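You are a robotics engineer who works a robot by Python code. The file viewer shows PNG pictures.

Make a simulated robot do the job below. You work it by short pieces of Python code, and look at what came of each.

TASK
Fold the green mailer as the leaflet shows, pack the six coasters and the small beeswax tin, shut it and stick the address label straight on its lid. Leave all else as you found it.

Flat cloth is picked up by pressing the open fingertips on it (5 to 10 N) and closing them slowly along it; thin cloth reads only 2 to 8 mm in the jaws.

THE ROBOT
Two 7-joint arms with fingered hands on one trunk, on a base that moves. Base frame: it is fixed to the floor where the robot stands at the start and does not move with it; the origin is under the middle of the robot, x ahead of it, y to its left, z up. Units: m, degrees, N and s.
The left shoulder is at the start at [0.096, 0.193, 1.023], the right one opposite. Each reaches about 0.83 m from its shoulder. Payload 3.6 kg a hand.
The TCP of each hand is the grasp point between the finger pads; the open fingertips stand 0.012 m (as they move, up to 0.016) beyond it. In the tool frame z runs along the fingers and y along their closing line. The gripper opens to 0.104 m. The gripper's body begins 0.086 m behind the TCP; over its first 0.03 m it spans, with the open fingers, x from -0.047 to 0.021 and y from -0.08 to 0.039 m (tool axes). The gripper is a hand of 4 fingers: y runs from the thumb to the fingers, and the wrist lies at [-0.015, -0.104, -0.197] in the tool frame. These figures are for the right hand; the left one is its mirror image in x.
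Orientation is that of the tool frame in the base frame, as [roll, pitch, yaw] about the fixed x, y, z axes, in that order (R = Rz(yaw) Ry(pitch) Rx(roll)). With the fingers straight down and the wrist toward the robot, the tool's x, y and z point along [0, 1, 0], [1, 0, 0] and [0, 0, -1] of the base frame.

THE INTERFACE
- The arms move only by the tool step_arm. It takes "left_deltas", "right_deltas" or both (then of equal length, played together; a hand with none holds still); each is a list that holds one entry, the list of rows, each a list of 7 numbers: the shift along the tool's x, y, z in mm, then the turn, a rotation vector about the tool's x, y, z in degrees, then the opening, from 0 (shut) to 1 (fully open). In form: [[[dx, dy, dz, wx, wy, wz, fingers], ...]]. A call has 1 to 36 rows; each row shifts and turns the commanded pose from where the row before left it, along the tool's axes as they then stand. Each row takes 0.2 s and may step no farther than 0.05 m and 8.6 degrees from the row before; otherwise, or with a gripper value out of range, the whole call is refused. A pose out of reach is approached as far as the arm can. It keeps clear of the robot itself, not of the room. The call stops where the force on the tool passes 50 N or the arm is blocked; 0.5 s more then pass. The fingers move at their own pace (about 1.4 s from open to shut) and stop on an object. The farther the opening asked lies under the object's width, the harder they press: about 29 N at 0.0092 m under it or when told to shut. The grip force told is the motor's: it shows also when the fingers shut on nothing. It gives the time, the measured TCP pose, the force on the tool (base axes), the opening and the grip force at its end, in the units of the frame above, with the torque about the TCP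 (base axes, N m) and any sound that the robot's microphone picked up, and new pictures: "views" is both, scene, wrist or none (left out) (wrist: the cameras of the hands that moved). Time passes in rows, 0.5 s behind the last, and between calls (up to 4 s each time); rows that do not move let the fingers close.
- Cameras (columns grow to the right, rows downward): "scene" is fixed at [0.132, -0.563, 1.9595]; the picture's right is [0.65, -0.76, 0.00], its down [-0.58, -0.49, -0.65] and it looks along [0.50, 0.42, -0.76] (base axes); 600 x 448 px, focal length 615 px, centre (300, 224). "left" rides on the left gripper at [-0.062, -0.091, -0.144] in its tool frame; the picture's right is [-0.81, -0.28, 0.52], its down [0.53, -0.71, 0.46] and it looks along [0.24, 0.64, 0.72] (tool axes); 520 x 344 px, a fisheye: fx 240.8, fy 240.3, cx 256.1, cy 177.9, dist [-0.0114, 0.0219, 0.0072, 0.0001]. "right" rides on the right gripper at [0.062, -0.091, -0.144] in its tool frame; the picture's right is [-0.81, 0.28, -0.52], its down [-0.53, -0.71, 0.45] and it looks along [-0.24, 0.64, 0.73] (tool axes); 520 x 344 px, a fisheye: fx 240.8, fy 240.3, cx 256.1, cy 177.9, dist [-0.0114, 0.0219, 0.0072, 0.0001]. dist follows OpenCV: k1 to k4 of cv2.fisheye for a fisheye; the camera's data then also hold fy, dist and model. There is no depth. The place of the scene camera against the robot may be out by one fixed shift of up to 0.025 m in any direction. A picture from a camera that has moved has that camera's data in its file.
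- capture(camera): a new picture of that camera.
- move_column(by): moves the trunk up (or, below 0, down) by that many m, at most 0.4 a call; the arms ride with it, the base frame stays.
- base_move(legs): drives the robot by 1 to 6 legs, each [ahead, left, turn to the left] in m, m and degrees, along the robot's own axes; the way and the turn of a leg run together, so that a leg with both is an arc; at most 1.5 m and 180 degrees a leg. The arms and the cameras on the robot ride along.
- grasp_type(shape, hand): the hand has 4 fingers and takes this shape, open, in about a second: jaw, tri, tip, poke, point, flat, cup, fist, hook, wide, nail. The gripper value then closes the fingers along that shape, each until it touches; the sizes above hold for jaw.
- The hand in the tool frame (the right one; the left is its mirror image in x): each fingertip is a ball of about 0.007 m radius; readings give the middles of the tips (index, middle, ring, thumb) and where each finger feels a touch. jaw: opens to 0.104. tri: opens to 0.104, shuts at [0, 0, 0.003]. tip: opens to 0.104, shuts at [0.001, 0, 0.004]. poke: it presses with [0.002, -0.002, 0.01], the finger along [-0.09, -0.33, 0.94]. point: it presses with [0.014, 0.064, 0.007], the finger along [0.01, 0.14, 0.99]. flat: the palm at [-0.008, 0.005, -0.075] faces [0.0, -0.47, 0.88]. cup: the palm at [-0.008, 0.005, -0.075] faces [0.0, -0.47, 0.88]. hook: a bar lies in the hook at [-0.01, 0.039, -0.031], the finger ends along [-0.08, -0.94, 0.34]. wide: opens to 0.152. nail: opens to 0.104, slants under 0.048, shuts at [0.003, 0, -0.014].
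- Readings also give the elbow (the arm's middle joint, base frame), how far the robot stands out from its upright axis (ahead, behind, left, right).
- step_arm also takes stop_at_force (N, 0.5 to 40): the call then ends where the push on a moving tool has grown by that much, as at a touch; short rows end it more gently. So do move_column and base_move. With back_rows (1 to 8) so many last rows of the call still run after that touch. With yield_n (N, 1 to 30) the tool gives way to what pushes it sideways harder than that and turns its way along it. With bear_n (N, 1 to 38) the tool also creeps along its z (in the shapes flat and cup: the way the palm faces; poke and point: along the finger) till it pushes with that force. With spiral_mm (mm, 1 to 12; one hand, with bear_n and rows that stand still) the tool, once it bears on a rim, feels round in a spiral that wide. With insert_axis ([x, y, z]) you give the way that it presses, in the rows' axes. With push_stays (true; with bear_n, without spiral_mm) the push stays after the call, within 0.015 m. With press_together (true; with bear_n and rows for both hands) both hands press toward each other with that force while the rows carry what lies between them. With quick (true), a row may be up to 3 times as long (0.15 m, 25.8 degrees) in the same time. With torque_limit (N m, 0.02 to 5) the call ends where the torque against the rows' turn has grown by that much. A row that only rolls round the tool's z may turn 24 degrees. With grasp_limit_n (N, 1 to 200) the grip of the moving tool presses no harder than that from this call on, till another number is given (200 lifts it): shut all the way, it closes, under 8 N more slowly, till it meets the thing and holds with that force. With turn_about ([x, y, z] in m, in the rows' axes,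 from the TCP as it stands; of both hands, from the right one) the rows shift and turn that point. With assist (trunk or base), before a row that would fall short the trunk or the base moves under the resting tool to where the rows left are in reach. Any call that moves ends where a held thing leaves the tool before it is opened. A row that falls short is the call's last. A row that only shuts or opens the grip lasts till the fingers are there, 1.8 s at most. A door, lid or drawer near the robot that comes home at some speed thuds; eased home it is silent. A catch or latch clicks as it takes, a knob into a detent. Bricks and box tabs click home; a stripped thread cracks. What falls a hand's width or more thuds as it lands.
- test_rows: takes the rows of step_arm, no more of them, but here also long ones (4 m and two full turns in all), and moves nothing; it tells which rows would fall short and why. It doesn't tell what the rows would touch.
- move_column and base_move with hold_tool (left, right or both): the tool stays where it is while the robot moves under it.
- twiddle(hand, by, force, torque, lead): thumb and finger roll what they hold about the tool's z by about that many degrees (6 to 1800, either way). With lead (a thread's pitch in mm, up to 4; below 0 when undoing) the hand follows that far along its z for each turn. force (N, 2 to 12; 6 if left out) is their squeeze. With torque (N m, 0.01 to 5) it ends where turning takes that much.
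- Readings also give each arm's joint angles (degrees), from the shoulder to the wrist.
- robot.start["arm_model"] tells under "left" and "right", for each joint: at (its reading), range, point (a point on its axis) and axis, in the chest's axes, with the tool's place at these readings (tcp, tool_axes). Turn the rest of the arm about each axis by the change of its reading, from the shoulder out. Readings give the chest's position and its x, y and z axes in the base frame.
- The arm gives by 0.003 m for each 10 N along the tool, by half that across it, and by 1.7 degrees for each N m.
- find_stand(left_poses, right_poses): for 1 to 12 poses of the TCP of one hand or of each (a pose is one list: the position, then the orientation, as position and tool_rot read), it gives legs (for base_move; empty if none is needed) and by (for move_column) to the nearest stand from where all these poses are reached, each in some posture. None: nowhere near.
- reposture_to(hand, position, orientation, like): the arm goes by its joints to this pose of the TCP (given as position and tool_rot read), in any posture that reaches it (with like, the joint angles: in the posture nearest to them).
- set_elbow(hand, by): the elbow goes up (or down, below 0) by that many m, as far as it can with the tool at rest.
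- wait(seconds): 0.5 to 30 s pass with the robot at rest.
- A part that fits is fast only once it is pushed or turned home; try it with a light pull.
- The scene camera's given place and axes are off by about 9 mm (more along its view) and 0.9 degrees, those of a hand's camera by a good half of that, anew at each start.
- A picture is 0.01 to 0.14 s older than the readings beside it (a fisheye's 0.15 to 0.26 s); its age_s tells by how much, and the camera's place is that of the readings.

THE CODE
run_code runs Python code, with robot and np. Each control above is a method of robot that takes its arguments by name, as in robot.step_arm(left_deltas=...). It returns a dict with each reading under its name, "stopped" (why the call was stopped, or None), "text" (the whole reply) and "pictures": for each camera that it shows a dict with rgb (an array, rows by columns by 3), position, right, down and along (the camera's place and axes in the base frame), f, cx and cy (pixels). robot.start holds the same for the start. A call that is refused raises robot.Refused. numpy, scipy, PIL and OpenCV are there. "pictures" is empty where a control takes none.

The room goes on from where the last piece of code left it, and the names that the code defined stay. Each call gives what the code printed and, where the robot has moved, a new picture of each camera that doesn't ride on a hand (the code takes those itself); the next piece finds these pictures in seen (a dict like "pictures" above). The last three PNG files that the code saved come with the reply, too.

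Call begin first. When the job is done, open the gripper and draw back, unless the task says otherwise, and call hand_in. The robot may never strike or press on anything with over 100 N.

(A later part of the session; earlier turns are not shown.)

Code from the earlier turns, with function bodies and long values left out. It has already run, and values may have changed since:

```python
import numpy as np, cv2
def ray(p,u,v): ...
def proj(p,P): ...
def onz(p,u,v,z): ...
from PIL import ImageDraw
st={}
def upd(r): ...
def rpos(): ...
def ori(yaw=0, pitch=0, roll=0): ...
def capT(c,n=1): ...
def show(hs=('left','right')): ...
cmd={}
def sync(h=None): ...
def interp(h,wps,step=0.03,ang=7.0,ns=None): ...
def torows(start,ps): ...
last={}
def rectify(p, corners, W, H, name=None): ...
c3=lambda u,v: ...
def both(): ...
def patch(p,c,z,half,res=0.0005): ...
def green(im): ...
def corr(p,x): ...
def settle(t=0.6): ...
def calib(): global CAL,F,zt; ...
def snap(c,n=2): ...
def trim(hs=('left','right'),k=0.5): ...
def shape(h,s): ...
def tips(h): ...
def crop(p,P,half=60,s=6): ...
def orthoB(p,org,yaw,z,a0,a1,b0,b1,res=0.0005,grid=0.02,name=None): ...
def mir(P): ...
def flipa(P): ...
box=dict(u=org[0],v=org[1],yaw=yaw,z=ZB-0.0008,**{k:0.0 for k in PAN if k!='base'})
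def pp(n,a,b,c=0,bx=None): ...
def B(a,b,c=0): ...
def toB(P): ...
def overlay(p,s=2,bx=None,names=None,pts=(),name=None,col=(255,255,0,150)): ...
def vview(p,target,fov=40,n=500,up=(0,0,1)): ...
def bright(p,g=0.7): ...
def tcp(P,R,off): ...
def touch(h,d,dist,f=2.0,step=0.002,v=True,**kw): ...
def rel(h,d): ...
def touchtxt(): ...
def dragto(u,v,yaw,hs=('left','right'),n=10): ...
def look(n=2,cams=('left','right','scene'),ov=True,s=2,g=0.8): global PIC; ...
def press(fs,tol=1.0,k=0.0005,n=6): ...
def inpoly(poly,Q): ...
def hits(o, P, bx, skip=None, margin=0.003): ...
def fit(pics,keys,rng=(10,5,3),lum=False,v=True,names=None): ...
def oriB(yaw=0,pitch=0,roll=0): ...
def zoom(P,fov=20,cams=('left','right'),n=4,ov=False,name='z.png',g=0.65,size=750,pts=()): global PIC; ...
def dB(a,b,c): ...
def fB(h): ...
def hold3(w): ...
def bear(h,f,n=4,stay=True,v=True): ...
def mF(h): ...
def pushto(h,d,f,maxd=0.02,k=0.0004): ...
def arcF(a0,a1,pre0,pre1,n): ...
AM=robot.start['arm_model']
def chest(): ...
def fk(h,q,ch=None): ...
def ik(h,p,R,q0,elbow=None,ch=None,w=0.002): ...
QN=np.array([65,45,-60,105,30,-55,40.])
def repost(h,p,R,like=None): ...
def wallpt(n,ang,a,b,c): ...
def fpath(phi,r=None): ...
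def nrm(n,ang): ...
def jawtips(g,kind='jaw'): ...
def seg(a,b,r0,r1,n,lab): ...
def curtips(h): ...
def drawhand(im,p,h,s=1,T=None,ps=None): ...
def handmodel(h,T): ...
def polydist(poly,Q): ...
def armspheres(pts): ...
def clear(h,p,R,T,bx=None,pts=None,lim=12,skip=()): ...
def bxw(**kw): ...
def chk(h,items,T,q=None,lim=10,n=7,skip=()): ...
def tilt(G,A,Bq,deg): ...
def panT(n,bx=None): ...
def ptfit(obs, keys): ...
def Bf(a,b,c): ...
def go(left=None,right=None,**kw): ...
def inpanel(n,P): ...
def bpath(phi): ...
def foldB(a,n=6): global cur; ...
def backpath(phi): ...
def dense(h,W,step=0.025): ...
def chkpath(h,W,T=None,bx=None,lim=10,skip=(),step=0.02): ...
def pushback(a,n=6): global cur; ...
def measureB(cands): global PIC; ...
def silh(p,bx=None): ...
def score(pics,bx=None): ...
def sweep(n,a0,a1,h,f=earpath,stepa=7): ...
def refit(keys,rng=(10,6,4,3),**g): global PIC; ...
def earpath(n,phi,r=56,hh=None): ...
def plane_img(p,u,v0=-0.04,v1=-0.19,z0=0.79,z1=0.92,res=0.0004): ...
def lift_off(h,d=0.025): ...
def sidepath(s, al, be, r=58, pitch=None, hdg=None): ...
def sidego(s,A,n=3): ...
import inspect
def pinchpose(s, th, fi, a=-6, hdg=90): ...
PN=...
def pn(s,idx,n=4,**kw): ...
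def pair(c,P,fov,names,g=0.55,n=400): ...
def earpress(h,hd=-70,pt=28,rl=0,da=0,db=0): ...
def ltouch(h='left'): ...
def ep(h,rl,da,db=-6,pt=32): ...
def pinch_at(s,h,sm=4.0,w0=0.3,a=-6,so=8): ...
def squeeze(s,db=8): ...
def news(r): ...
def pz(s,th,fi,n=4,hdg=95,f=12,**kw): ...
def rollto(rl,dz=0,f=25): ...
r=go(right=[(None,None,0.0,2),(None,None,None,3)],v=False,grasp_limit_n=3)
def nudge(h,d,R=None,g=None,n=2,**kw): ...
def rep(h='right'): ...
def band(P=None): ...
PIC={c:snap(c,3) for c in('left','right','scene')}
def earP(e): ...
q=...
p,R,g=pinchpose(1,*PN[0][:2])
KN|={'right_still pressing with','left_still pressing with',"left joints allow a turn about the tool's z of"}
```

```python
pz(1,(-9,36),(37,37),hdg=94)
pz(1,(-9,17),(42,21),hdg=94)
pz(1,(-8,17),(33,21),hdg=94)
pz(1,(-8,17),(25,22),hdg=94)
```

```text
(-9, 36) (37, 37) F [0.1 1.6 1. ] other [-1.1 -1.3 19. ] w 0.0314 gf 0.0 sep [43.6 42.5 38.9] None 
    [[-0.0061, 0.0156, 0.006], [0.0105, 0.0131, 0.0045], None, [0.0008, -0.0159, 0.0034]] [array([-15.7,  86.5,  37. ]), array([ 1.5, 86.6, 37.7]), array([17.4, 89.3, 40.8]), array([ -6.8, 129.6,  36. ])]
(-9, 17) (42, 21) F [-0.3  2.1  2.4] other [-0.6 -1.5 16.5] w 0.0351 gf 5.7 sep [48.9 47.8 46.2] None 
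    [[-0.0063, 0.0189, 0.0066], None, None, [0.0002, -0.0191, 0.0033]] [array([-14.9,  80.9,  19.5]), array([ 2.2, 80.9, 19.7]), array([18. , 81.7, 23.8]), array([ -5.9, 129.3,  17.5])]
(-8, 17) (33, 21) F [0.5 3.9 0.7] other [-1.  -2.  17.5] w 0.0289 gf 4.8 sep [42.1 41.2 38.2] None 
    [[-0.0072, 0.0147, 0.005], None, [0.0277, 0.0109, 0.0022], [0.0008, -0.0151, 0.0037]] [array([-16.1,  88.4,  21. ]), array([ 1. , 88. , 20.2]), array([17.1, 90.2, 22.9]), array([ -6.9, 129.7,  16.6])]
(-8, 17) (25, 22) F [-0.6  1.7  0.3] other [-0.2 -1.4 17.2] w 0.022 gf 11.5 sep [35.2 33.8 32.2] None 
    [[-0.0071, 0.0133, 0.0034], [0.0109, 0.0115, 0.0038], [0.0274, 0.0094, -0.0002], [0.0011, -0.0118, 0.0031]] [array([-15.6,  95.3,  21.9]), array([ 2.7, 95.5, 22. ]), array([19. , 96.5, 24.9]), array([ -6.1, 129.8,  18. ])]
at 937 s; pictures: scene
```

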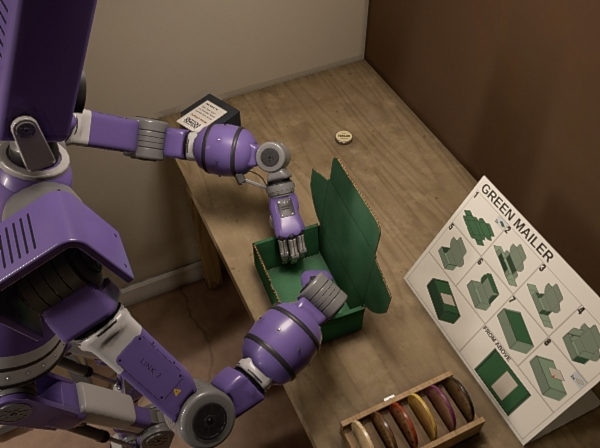

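```python
for fi in (20,16,13.5):
    pz(1,(-8,17.5),(fi,17.5+(fi+8)*0.13),hdg=94)
    if 'heard' in last['r']['text']: break
```

```text
(-8, 17.5) (20, 21.14) F [-0.5  1.3 -0.6] other [-1.  -2.4 19.2] w 0.0183 gf 16.4 sep [30.2 28.9 27.9] None 
    [[-0.0056, 0.0098, 0.0025], [0.0111, 0.0091, 0.0032], [0.0265, 0.0081, 0.0005], [0.0009, -0.0096, 0.0031]] [array([-16.2,  99.4,  22.3]), array([ 0.9, 99.4, 21.3]), array([16.5, 99.7, 24.5]), array([ -7.6, 128.9,  19.1])]
(-8, 17.5) (16, 20.62) F [-1.4  3.1 -0.2] other [-0.7 -2.  18.4] w 0.0127 gf 13.6 sep [23.9 23.1 22. ] None 
    [[-0.0078, 0.0071, 0.0026], [0.0111, 0.0058, 0.0018], [0.0267, 0.0044, -0.001], [0.0014, -0.0067, 0.0037]] [array([-14.2, 105.3,  19.9]), array([  2.7, 104.9,  20.2]), array([ 17.9, 105.3,  22.9]), array([ -7.2, 128.7,  18. ])]
(-8, 17.5) (13.5, 20.295) F [-1.1  1.2  0.1] other [-0.6 -1.2 17.3] w 0.0106 gf 12.8 sep [23.9 23.4 21.6] None 
    [[-0.0055, 0.007, 0.0025], [0.0109, 0.0063, 0.0036], [0.0273, 0.0034, 0.0001], [0.0007, -0.0072, 0.0032]] [array([-14.4, 105.4,  20.2]), array([  1.9, 104.7,  19.4]), array([ 19.2, 105.7,  23. ]), array([ -7.4, 128.8,  18.3])]
at 942 s; pictures: scene
```

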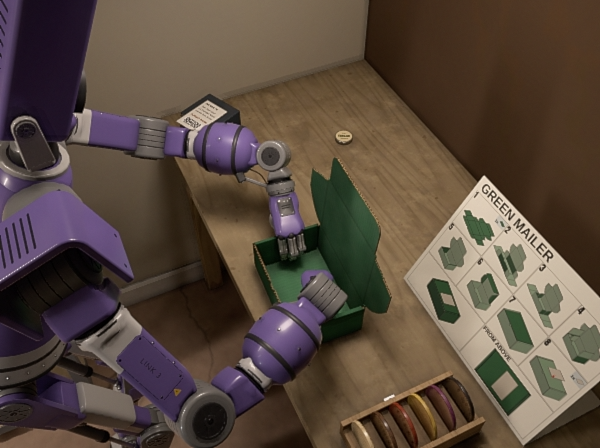

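```python
for d in (-2,-2,-2):
    nudge('left',(0,0,d));rep('left')
    if 'heard' in last['r']['text']: break
else:
    nudge('left',(0,1,-1),g=0.0,n=3);rep('left')
```

```text
F [0.4 0.8 4.4] other [-0.6 -0.1 18.5] gf 12.4 sep [23.9 23.4 21.9] thumb [ -7.3 128.9  18. ] None
F [-1.5  1.8  6.8] other [-1.4 -0.6 17.1] gf 12.6 sep [23.9 23.4 21.9] thumb [ -7.  128.8  17.7] None
F [-1.9  2.3  8.7] other [-0.7  0.1 17.2] gf 13.1 sep [23.9 23.4 21.9] thumb [ -6.6 129.2  18.7] None
F [-1.7  4.9  9.2] other [-0.4 -1.8 17.4] gf 29.5 sep [17.5 16.2 15.8] thumb [ -7.3 127.8  17.9] None
at 948 s; pictures: scene
```

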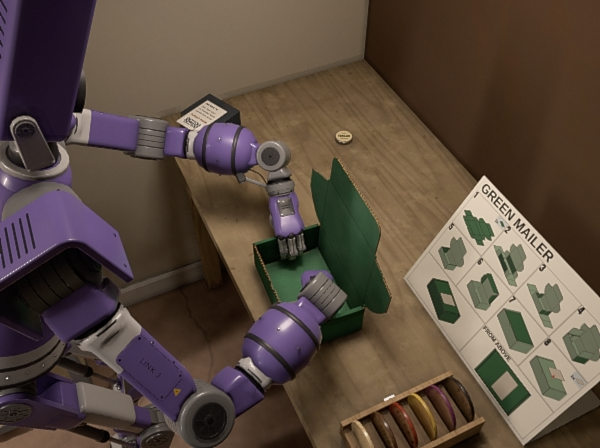

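```python
nudge('left',(0,0,3));rep('left')
for g,db in ((0.06,-2),(0.10,-2),(0.15,-2),(0.22,-3)):
    nudge('left',(0,db,0),g=g,n=2);rep('left');print(last['r'].get('left_touch'))
box.update(tL=90,iL=90)
PIC['right']=snap('right',6)
pair('right',B(0,112,5),26,['sL','iL','base'],g=0.5).save('a.png')
PIC['left']=snap('left',6)
pair('left',B(-60,118,75),30,['sL','tL','iL','F'],g=0.5).save('b.png')
```

```text
F [-0.6  3.2  3.5] other [-1.  -1.  17.3] gf 28.8 sep [17.5 16.2 15.8] thumb [ -7.7 127.9  18.3] None
F [-1.4  3.9  4. ] other [-0.5 -0.8 17.4] gf 14.9 sep [19.8 18.3 17.9] thumb [ -6.6 129.3  17.7] None
[[-0.0071, 0.0052, 0.0033], [0.0113, 0.0044, 0.0023], [0.0276, 0.0028, -0.0012], [0.0013, -0.0047, 0.0019]]
NEWS ['heard: click, click']
F [-0.2  3.8  2.4] other [-1.2 -1.6 17.8] gf 0.1 sep [22.5 22.4 21.6] thumb [ -6.2 129.7  14.8] None
[[-0.0078, 0.0039, 0.0032], None, None, [0.0011, -0.0069, 0.003]]
F [-0.3  6.6  3. ] other [-1.  -1.5 17. ] gf 0.2 sep [25.4 24.3 24.5] thumb [ -5.9 129.2  13.4] None
[None, None, None, [0.0009, -0.0081, 0.0029]]
F [-0.4  3.5  2.1] other [-0.3 -0.6 17.8] gf 0.1 sep [36.6 35.6 35.3] thumb [ -5.7 129.6  13.6] None
[None, None, None, [0.0005, -0.0126, 0.0044]]
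at 954 s; pictures: scene, a.png, b.png
```

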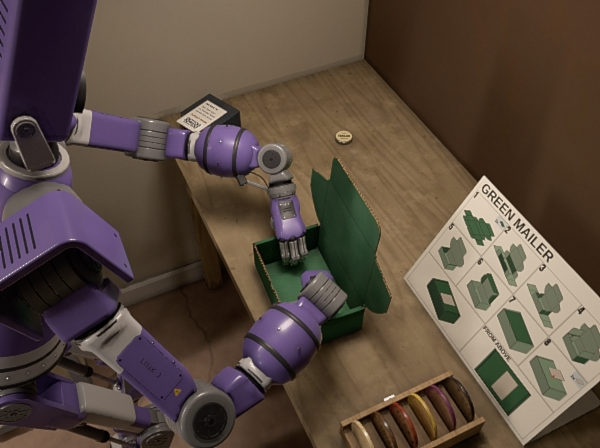

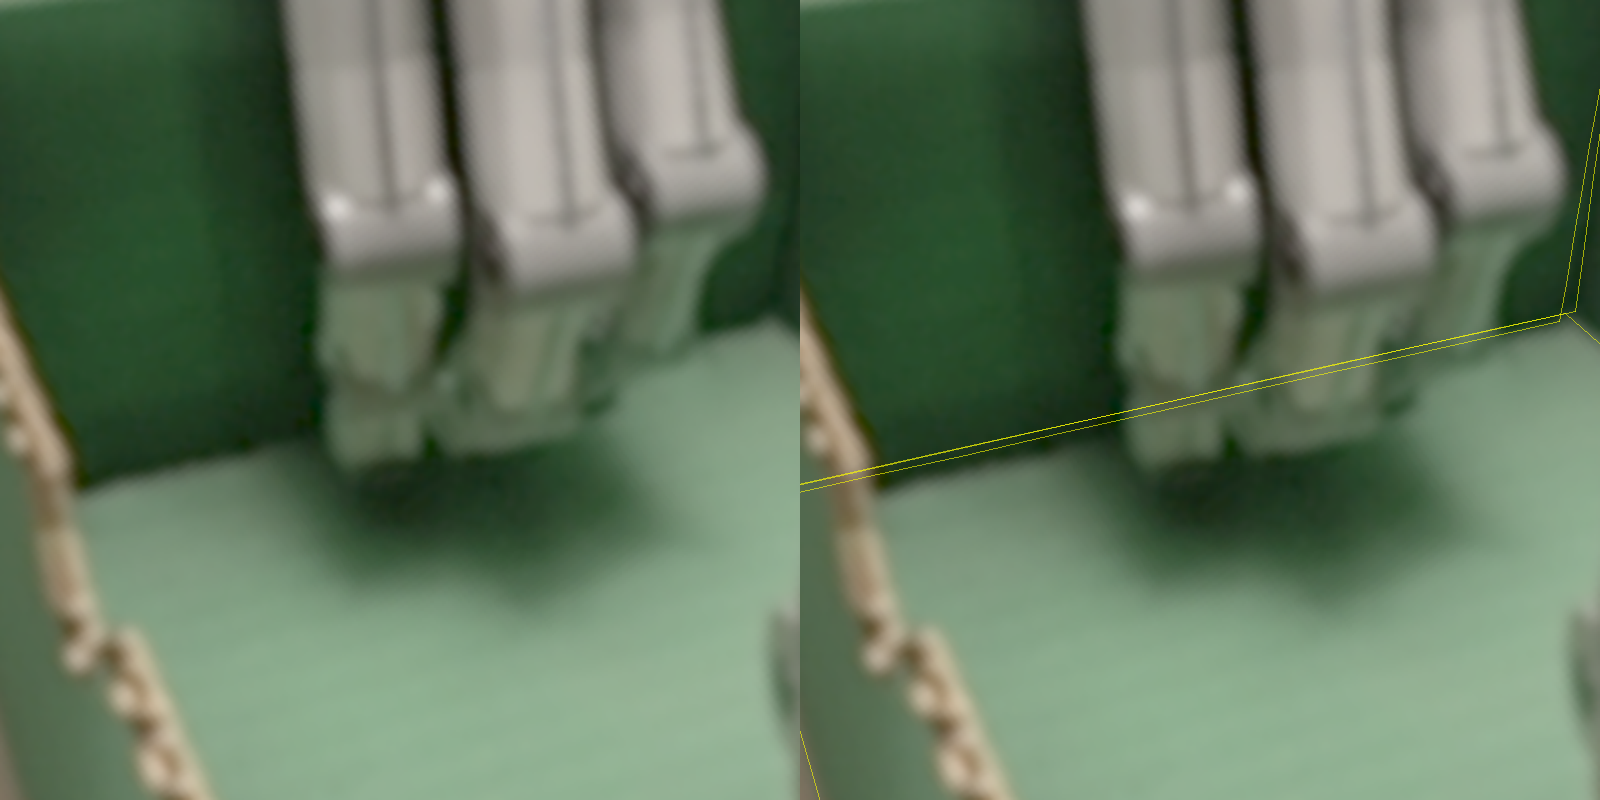

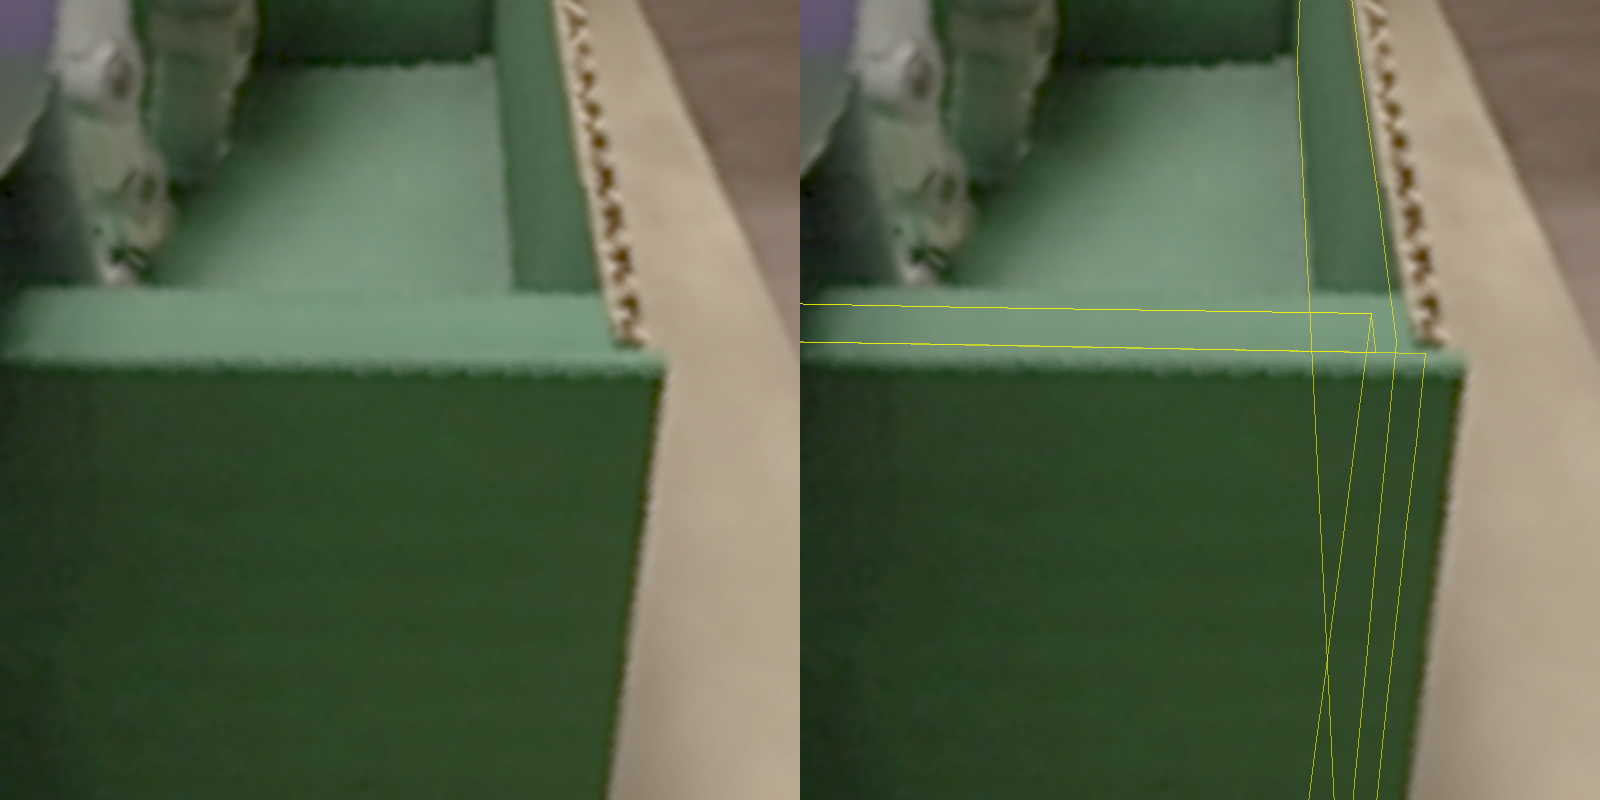

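```python
nudge('left',(0,5,0),g=0.25);sync('left')
go(left=[(cmd['left'][0]+dB(0,1,110),oriB(-90,3))],step=0.015,v=False,stop_at_force=8);print(last['r']['stopped'])
lift_off('right',0.03)
go(left=[(B(-60,200,150),oriB(-45,0))],right=[(B(-10,-45,120),None)],step=0.025,v=False)
go(right=[(B(-60,-200,150),oriB(30,0))],step=0.025,v=False)
refit(['u','v','yaw','lid','wL','wR','tuck'],rng=(8,6,4,3))
overlay(bright(PIC['right'],0.7),2,name='right.png');overlay(bright(PIC['left'],0.7),2,name='left.png');
overlay(vview(bright(PIC['scene'],0.7),B(0,0,60),24,500),2,names=[],name='scene.png');show()
```

```text
None
fit {'u': 0.6811, 'v': 0.2455, 'yaw': -2.9, 'lid': -7.0, 'wL': -1.3, 'wR': -3.0, 'tuck': 4.3} n 309 med 0.46 {'lid': 18, 'wL': 16, 'wR': 20, 'tuck': 36}
left p [0.6346 0.4502 0.9488] z [-0.  0. -1.] y [ 0.67 -0.75 -0.  ] F [ 0.1  0.7 -0.2] w 0.0261 gf 0.1 elb [0.39 0.66 0.96] q [  45   22  -18  125 -136   97  173]
right p [0.6055 0.0479 0.9502] z [ 0.  0. -1.] y [0.9  0.44 0.  ] F [ 0.6 -1.1 -0.3] w 0.0139 gf 0.0 elb [ 0.26 -0.1   1.05] q [ 13  57  15 126  66 -74  -2]
at 966 s; pictures: scene, right.png, left.png, scene.png
```

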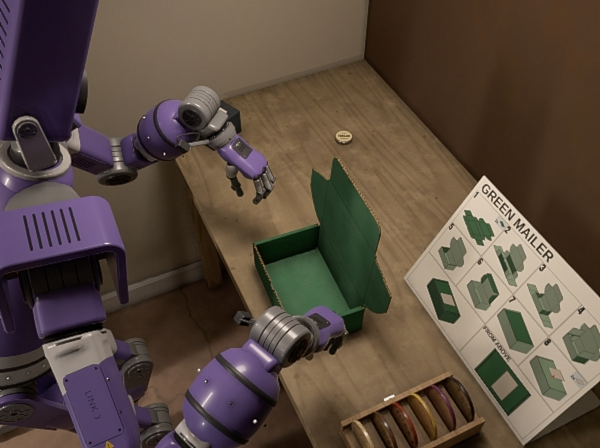

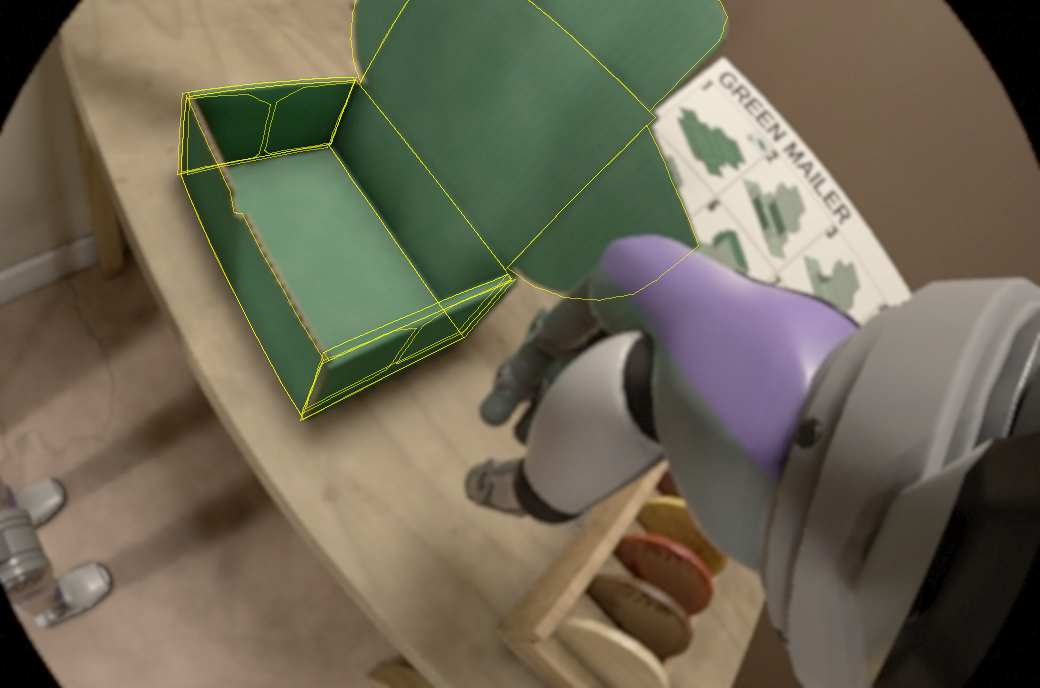

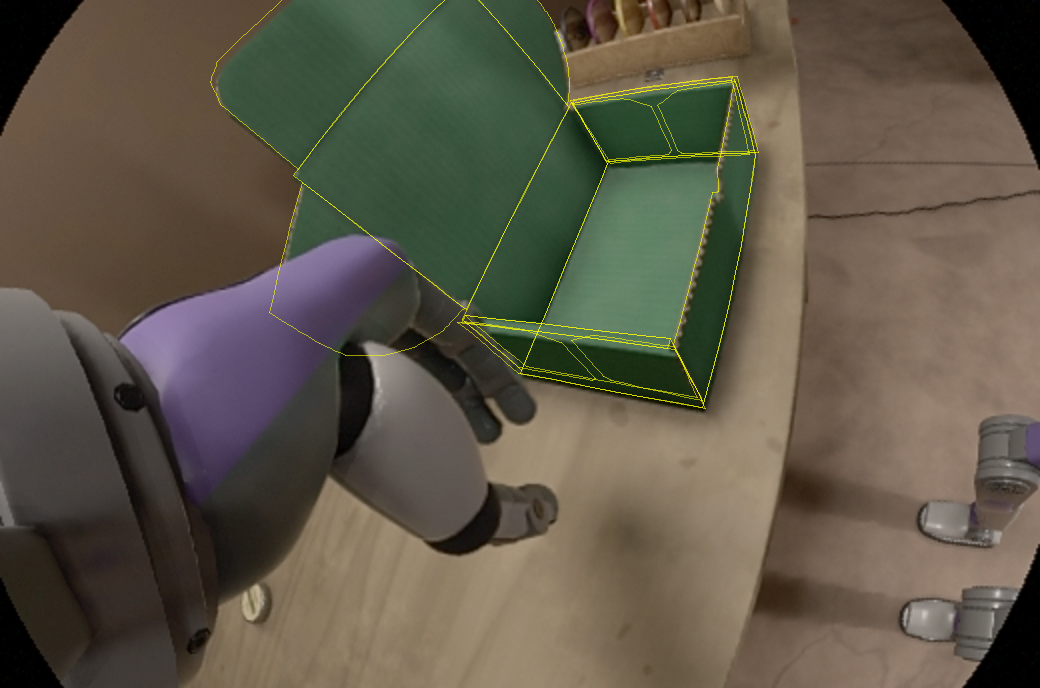

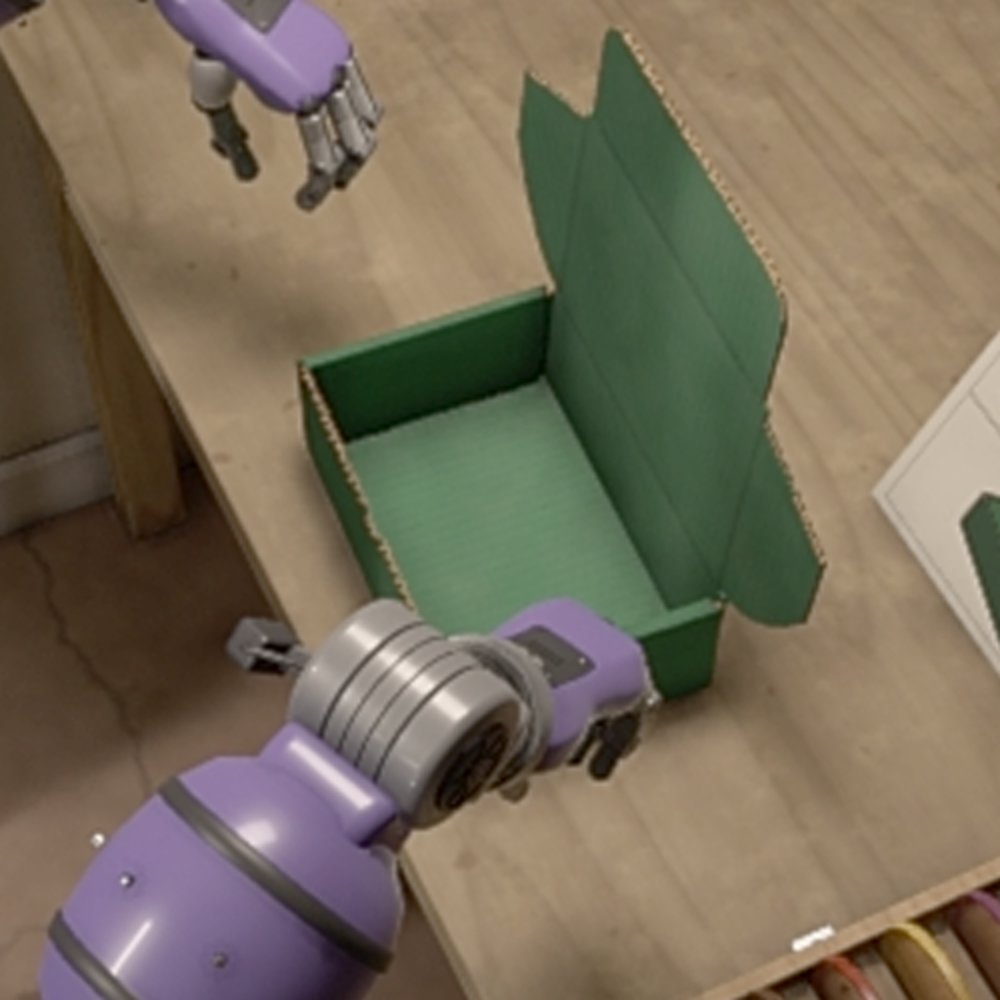

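```python
go(left=[(np.array([0.62,0.53,1.02]),ori(-55,0))],v=False)
p,R=np.array([0.62,0.55,1.02]),ori(-10,10)
q,e,pts=ik('left',p,R,QN);print(q.round(),e,pts[3])
repost('left',p,R,like=q)
go(right=[(np.array([0.62,0.10,1.03]),ori(10,10))],v=True)
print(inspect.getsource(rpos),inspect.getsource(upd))
r=upd(robot.base_move(legs=[[0,-0.22,0]]));last['r']=r;sync('left');sync('right');print(rpos(),r['stopped']);show()
```

```text
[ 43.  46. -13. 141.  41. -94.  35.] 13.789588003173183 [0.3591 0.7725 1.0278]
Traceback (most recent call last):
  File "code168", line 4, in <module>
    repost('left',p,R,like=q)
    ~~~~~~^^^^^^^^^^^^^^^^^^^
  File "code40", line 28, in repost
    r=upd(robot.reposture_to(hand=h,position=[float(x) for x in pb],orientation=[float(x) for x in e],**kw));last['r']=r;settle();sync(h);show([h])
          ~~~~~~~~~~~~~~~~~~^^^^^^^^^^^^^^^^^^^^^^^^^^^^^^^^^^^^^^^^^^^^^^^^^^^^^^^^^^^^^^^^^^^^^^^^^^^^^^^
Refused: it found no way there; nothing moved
at 967 s; pictures: scene
```

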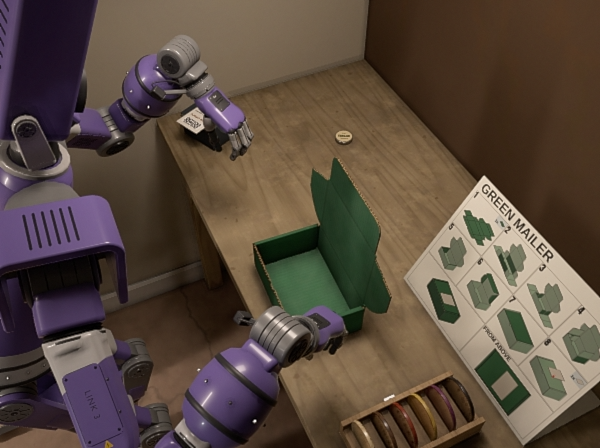

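```python
print(AM['left']['range']);show(['left'])
for p,R in [(np.array([0.70,0.55,1.0]),ori(-40,30)),(np.array([0.72,0.58,1.0]),ori(-20,35)),(np.array([0.74,0.56,0.98]),ori(-30,45))]:
    q,e,pts=ik('left',p,R,QN);q2,e2,_=ik('left',p,R,np.array(st['left_joint angles']));print(q.round(),round(e),pts[3].round(2),q2.round(),round(e2))
    chk('left',[('x',p,R,None)],jawtips(0.3),q=q,lim=60)
```

```text
[[-66.0, 170.0], [-23.0, 147.0], [-147.0, 147.0], [2.0, 144.0], [-164.0, 164.0], [-115.0, 115.0], [-172.0, 172.0]]
left p [0.62   0.5315 1.0188] z [ 0.  0. -1.] y [ 0.58 -0.82  0.  ] F [ 0.4  0.4 -0.6] w 0.0261 gf 0.0 elb [0.4  0.73 1.  ] q [  50   33   -5  126 -113  105  168]
[ 71.  77. -64. 120.  67. -14.   8.] 0 [0.34 0.85 1.17] [  32.   21.   12.  120. -118.   74.  150.] 0
x ikerr 0 [ 71  77 -64 120  67 -14   8] elb [0.34 0.85 1.17] wall/elbow:55
[ 42.  72. -37. 125.  11. -29.  60.] 0 [0.32 0.84 1.13] [  27.   15.   14.  125. -137.   63.  161.] 0
x ikerr 0 [ 42  72 -37 125  11 -29  60] elb [0.32 0.84 1.13] 
[ 34.  61. -29. 114.  21.  -7.  38.] 0 [0.31 0.82 1.07] [  27.   11.   16.  114. -116.   55.  136.] 0
x ikerr 0 [ 34  61 -29 114  21  -7  38] elb [0.31 0.82 1.07]
at 967 s; pictures: none, as the robot has not moved
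```

```python
go(right=[(np.array([0.62,0.07,1.0]),ori(20,15))],v=True)
r=upd(robot.base_move(legs=[[0,-0.22,0]]));last['r']=r;settle();sync('left');sync('right');print(rpos()[0],st['robot x, y, heading'],r['stopped']);show()
p,R=np.array([0.68,0.50,1.0]),ori(-15,25)
q,e,pts=ik('left',p,R,QN);print(q.round(),e,pts[3])
chk('left',[('x',p,R,None)],jawtips(0.3),q=q,lim=80)
go(left=[(np.array([0.66,0.50,1.0]),ori(-45,20))])
```

```text
right p [0.6196 0.0685 1.0021] z [ 0.24  0.09 -0.97] y [0.91 0.32 0.26] F [-0.  -0.9 -0.4] w 0.0139 gf 0.1 elb [ 0.24 -0.07  1.03] q [  9  49  24 135  60 -69   4]
  err right [-0.4216 -1.4971  2.1   ] 0.7
[0.2025 0.1417] [0.243, 0.045, -24.4] None
left p [0.6203 0.3105 1.0179] z [ 0.  0. -1.] y [ 0.58 -0.82 -0.  ] F [-0.  -0.1 -0.3] w 0.0261 gf 0.0 elb [0.4 0.5 1. ] q [  50   33   -5  126 -114  105  168]
right p [ 0.6177 -0.1518  1.0013] z [ 0.24  0.09 -0.97] y [0.91 0.31 0.26] F [ 0.1 -0.   0.4] w 0.0139 gf 0.1 elb [ 0.24 -0.29  1.03] q [  9  49  24 135  60 -69   4]
[ 69.  97. -68. 120.  34. -12.  54.] 0.00019776830615692974 [0.2567 0.6479 1.2397]
x ikerr 0 [ 69  97 -68 120  34 -12  54] elb [0.26 0.65 1.24] 
left p [0.6603 0.5028 1.0011] z [ 0.24 -0.25 -0.94] y [ 0.66 -0.66  0.35] F [ 0.4  0.5 -0.1] w 0.0261 gf 0.0 elb [0.33 0.54 1.  ] q [ 34  38  29 101 -98  91 134]
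  err left [0.3435 2.8126 1.1   ] 0.3
at 973 s; pictures: scene
```

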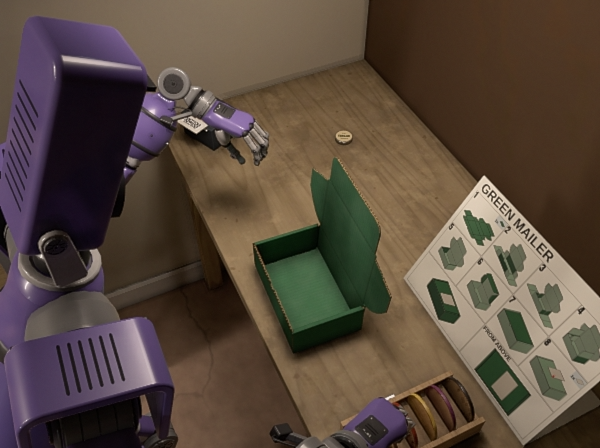

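```python
CP=[]
for p,R in [(np.array([0.70,-0.03,0.96]),ori(25,5)),(np.array([0.80,-0.10,0.97]),ori(75,0))]:
    q=chk('right',[('v',p,R,None)],jawtips(0.3),lim=30)
    go(right=[(p,R)],step=0.025);settle();CP.append(snap('right',4))
for i,p in enumerate(CP): overlay(bright(p,0.8),2,names=[],name=f'c{i}.png')
```

```text
v ikerr 0 [ 45  31 -13 120  40 -87   6] elb [ 0.38 -0.21  0.98] 
right p [ 0.7001 -0.0291  0.9594] z [ 0.08  0.04 -1.  ] y [0.9  0.42 0.09] F [-0.4  0.2  0.5] w 0.0139 gf 0.0 elb [ 0.39 -0.24  1.01] q [ 48  40 -21 120  44 -80  13]
v ikerr 0 [ 80  27 -19  56  69 -97 -67] elb [ 0.51 -0.19  1.1 ] 
right p [ 0.8003 -0.0997  0.9695] z [ 0.    0.01 -1.  ] y [0.26 0.97 0.01] F [-0.2  0.2 -0.1] w 0.0139 gf 0.0 elb [ 0.5  -0.2   1.11] q [ 82  32 -30  56  78 -92 -66]
at 978 s; pictures: scene, c0.png, c1.png
```

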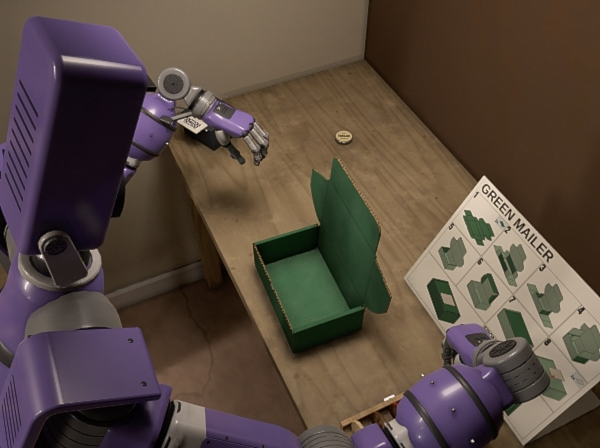

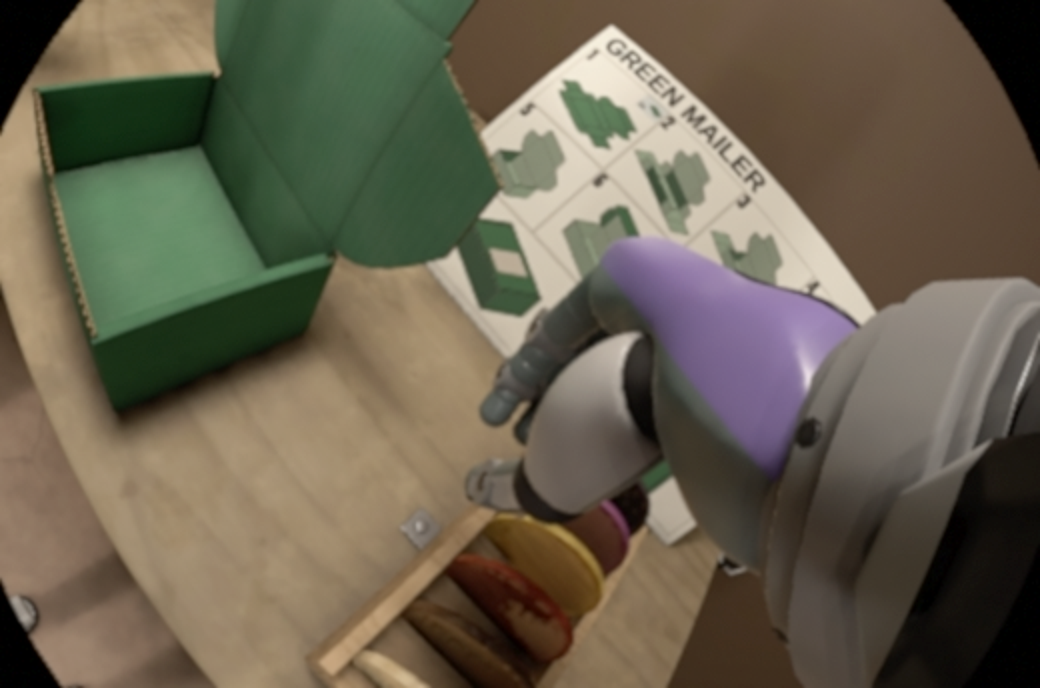

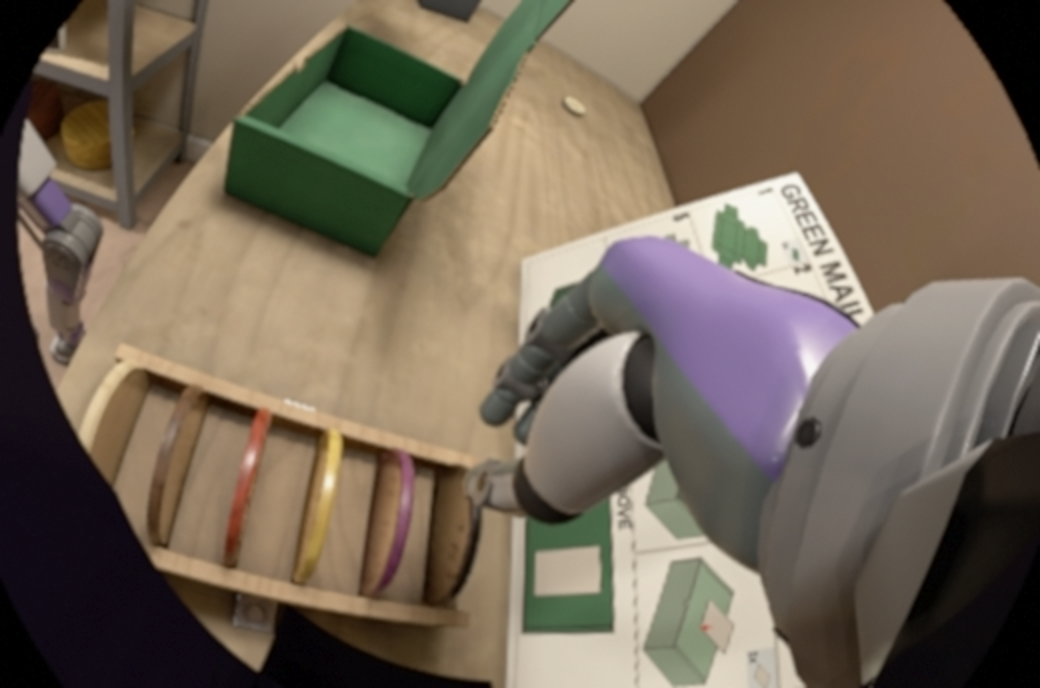

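```python
print(CP[1]['position'],CP[0]['position'])
def circ(c,n,R,k=60):
    n=np.array(n,float);n/=np.linalg.norm(n);e1=np.cross(n,[0,0,1.]) if abs(n[2])<.9 else np.cross(n,[1.,0,0]);e1/=np.linalg.norm(e1);e2=np.cross(n,e1)
    t=np.linspace(0,2*np.pi,k);return np.array(c)+R*(np.cos(t)[:,None]*e1+np.sin(t)[:,None]*e2)
def drawc(p,C,s=2,name=None,col=(0,255,255,170)):
    im=overlay(p,s,names=[]);d=ImageDraw.Draw(im,'RGBA')
    for Q in C: d.line([tuple(x) for x in (proj(p,Q)+.5)*s-.5],fill=col)
    if name: im.save(name)
    return im
CU=[0.618+0.043*i for i in range(6)]
def cos_(): return [circ([u+e,-0.114,0.848],[1,0,0],0.045) for u in CU for e in (-0.003,0.003)]
drawc(vview(bright(CP[1],0.7),np.array([0.73,-0.114,0.87]),95,700),cos_(),2,'a.png')
drawc(vview(bright(CP[0],0.7),np.array([0.73,-0.114,0.87]),70,600),cos_(),2,'b.png');
```

```text
[ 0.721  -0.1756  1.1203] [ 0.5802 -0.0235  1.1028]
at 978 s; pictures: a.png, b.png
```

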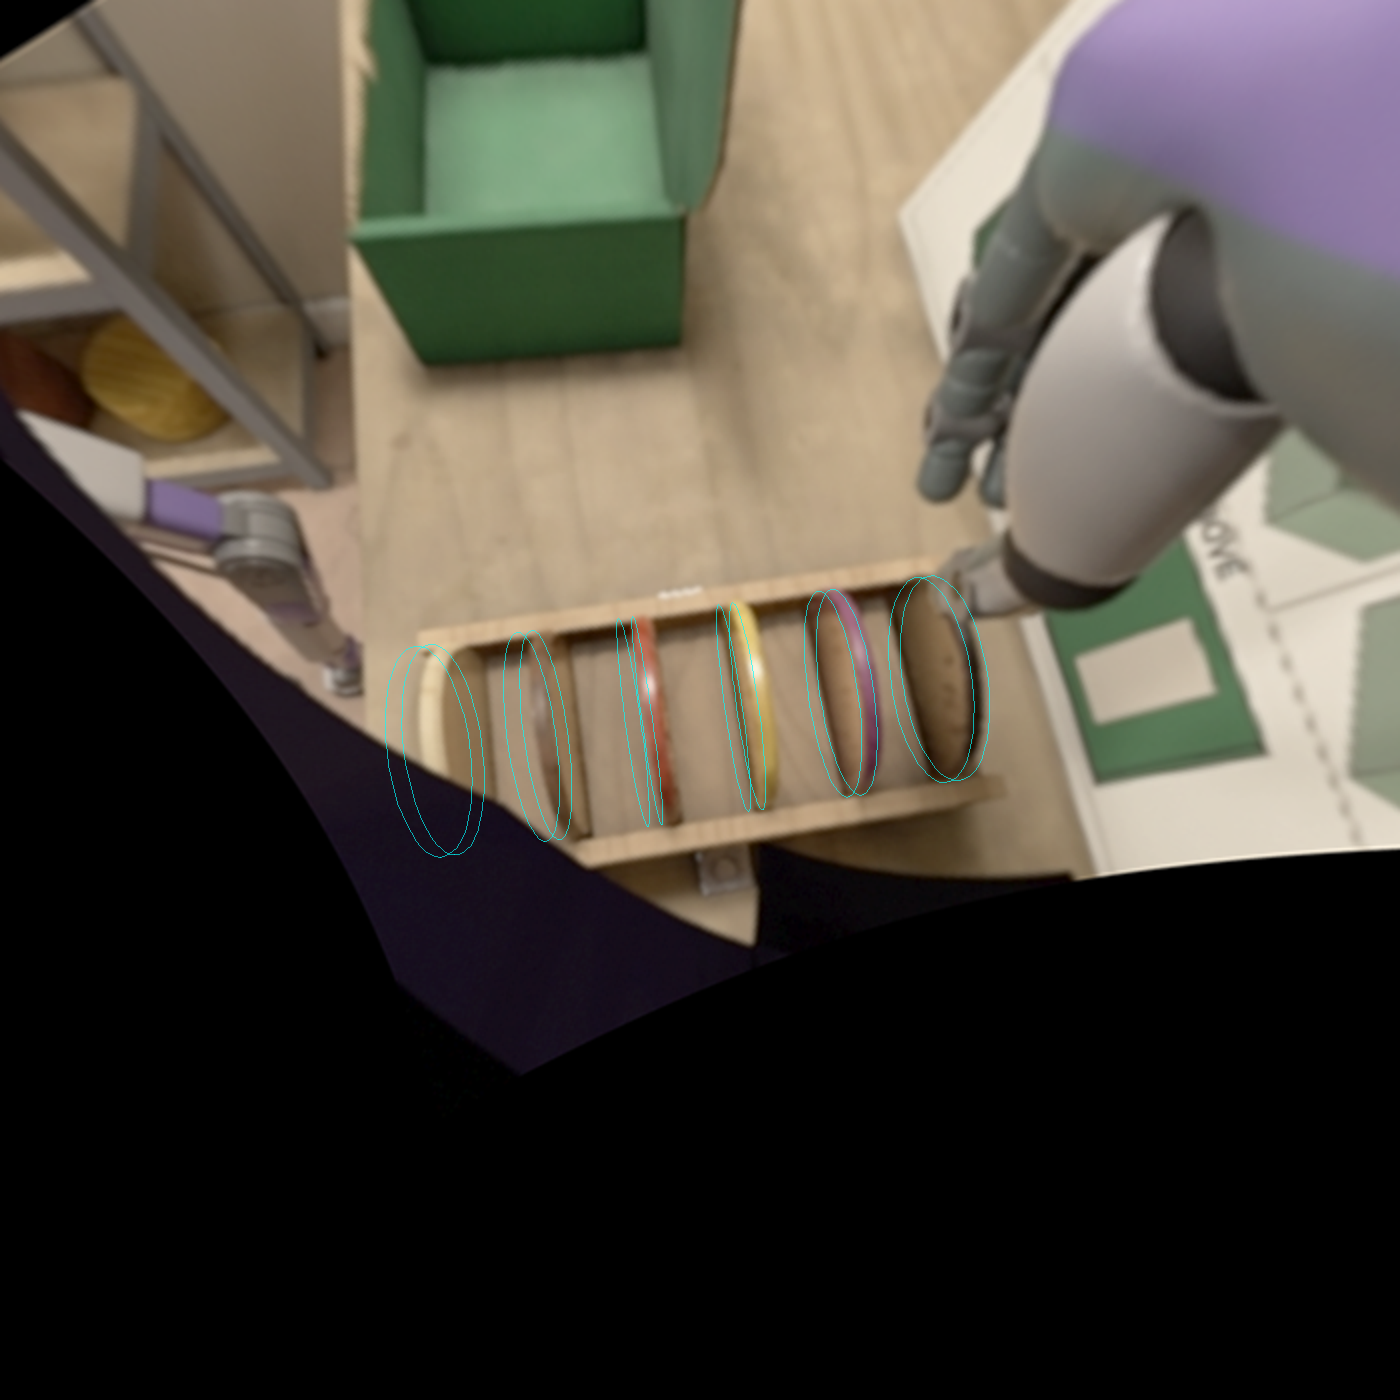

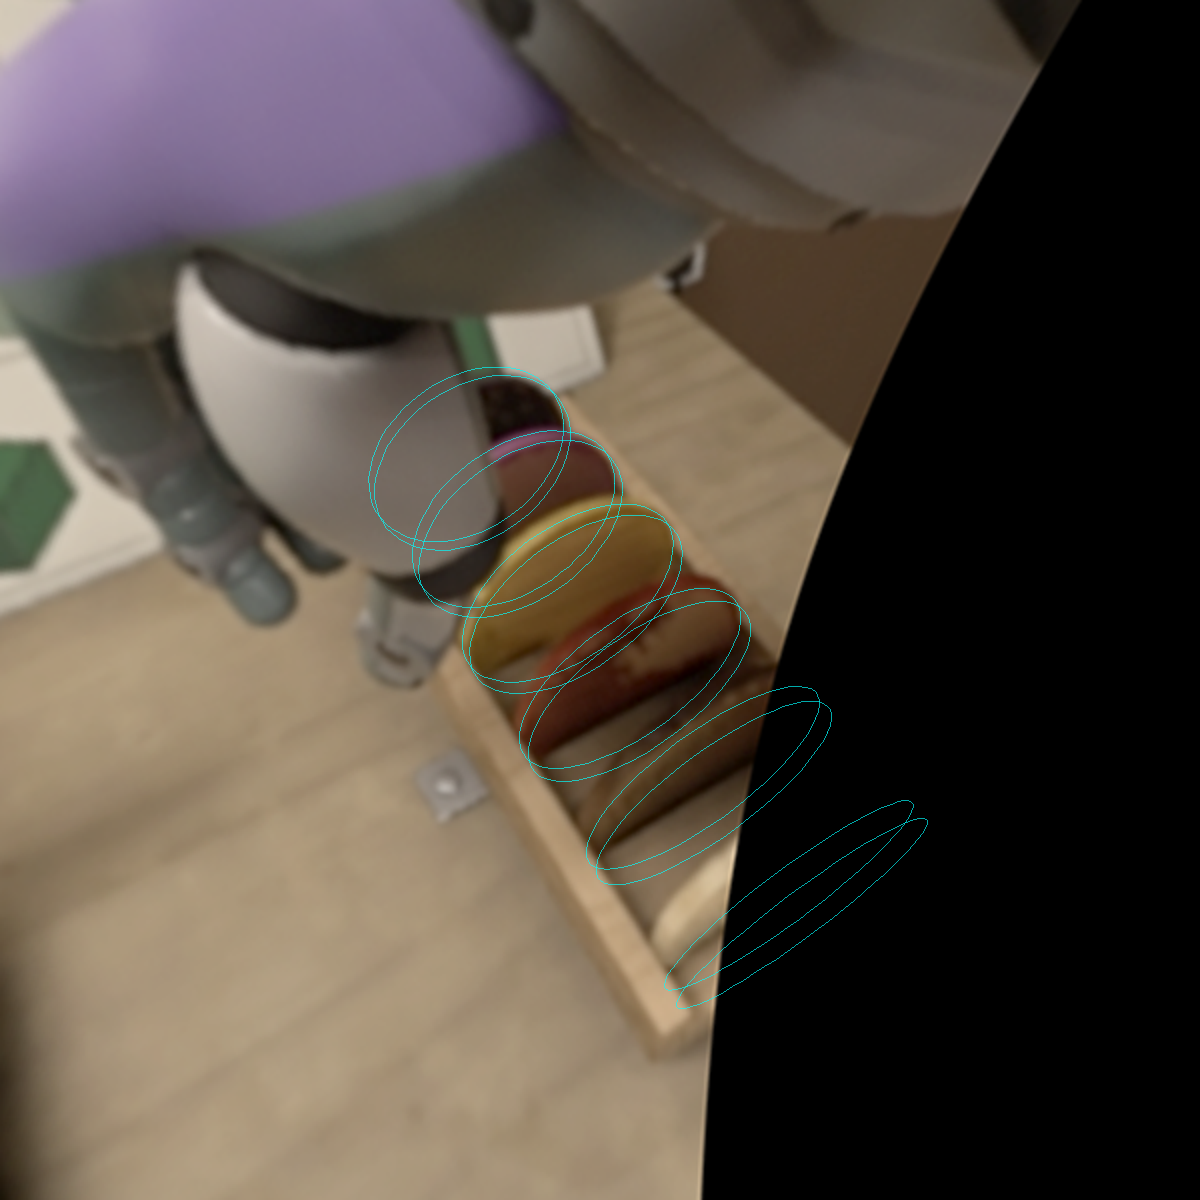

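```python
vv=vview(CP[1],np.array([0.73,-0.114,0.87]),95,700)
TOP=[onz(vv,*(np.array(x)/2),0.893) if False else None for x in []]
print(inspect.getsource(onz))
for x in [(432,725),(541,715),(652,710),(759,700),(867,685),(977,675)]:
    d=ray(vv,x[0]/2-.25,x[1]/2-.25);P=vv['position']+d*(0.893-vv['position'][2])/d[2];print(P.round(4))
def HO(C,hd=20,pt=88):
    RR=ori(hd,pt);pR=np.array(C)-RR@np.array([0,0,0.030])
    RL=np.column_stack([np.cross(-RR[:,0],-RR[:,1]),-RR[:,0],-RR[:,1]])
    return pR,RR,np.array(C)-RL@np.array([0,0,0.003]),RL
q=None
for u in (0.83,0.63):
    q=chk('right',[(f'pick{u}',np.array([u,-0.114,0.878]),ori(0,0),None),(f'lift{u}',np.array([u,-0.114,0.98]),ori(0,0),None)],jawtips(0.15),q=q,lim=20)
for C,hd,pt in [((0.64,0.07,0.94),20,88),((0.66,0.06,0.95),25,80),((0.66,0.08,0.95),15,90)]:
    pR,RR,pL,RL=HO(C,hd,pt);print(RL[:,1].round(2),RL[:,2].round(2))
    qq=q
    for t in (0.33,0.66):
        qq,e,_=ik('right',np.array([0.66,-0.05,0.98]),ori(hd*t,pt*t),qq,w=0.02);print('  ',qq.round(),round(e))
    chk('right',[('ho',pR,RR,None)],jawtips(0.05),q=qq,lim=25)
    ql=chk('left',[('ho',pL,RL,None),('above',pL+[0,0,0.03],RL,None)],jawtips(1.0),lim=25)
chk('left',[('place',B(5,-20,9),oriB(-80,0),None),('placeT',B(5,-20,105),oriB(-80,0),None)],jawtips(1.0),q=ql,lim=20)
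```

```text
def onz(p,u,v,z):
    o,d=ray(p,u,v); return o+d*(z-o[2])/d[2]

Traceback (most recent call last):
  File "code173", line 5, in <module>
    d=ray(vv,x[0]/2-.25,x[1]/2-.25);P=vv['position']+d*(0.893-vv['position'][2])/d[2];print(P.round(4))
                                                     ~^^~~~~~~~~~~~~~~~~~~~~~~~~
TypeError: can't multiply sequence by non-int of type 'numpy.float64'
at 978 s; pictures: none, as the robot has not moved
```

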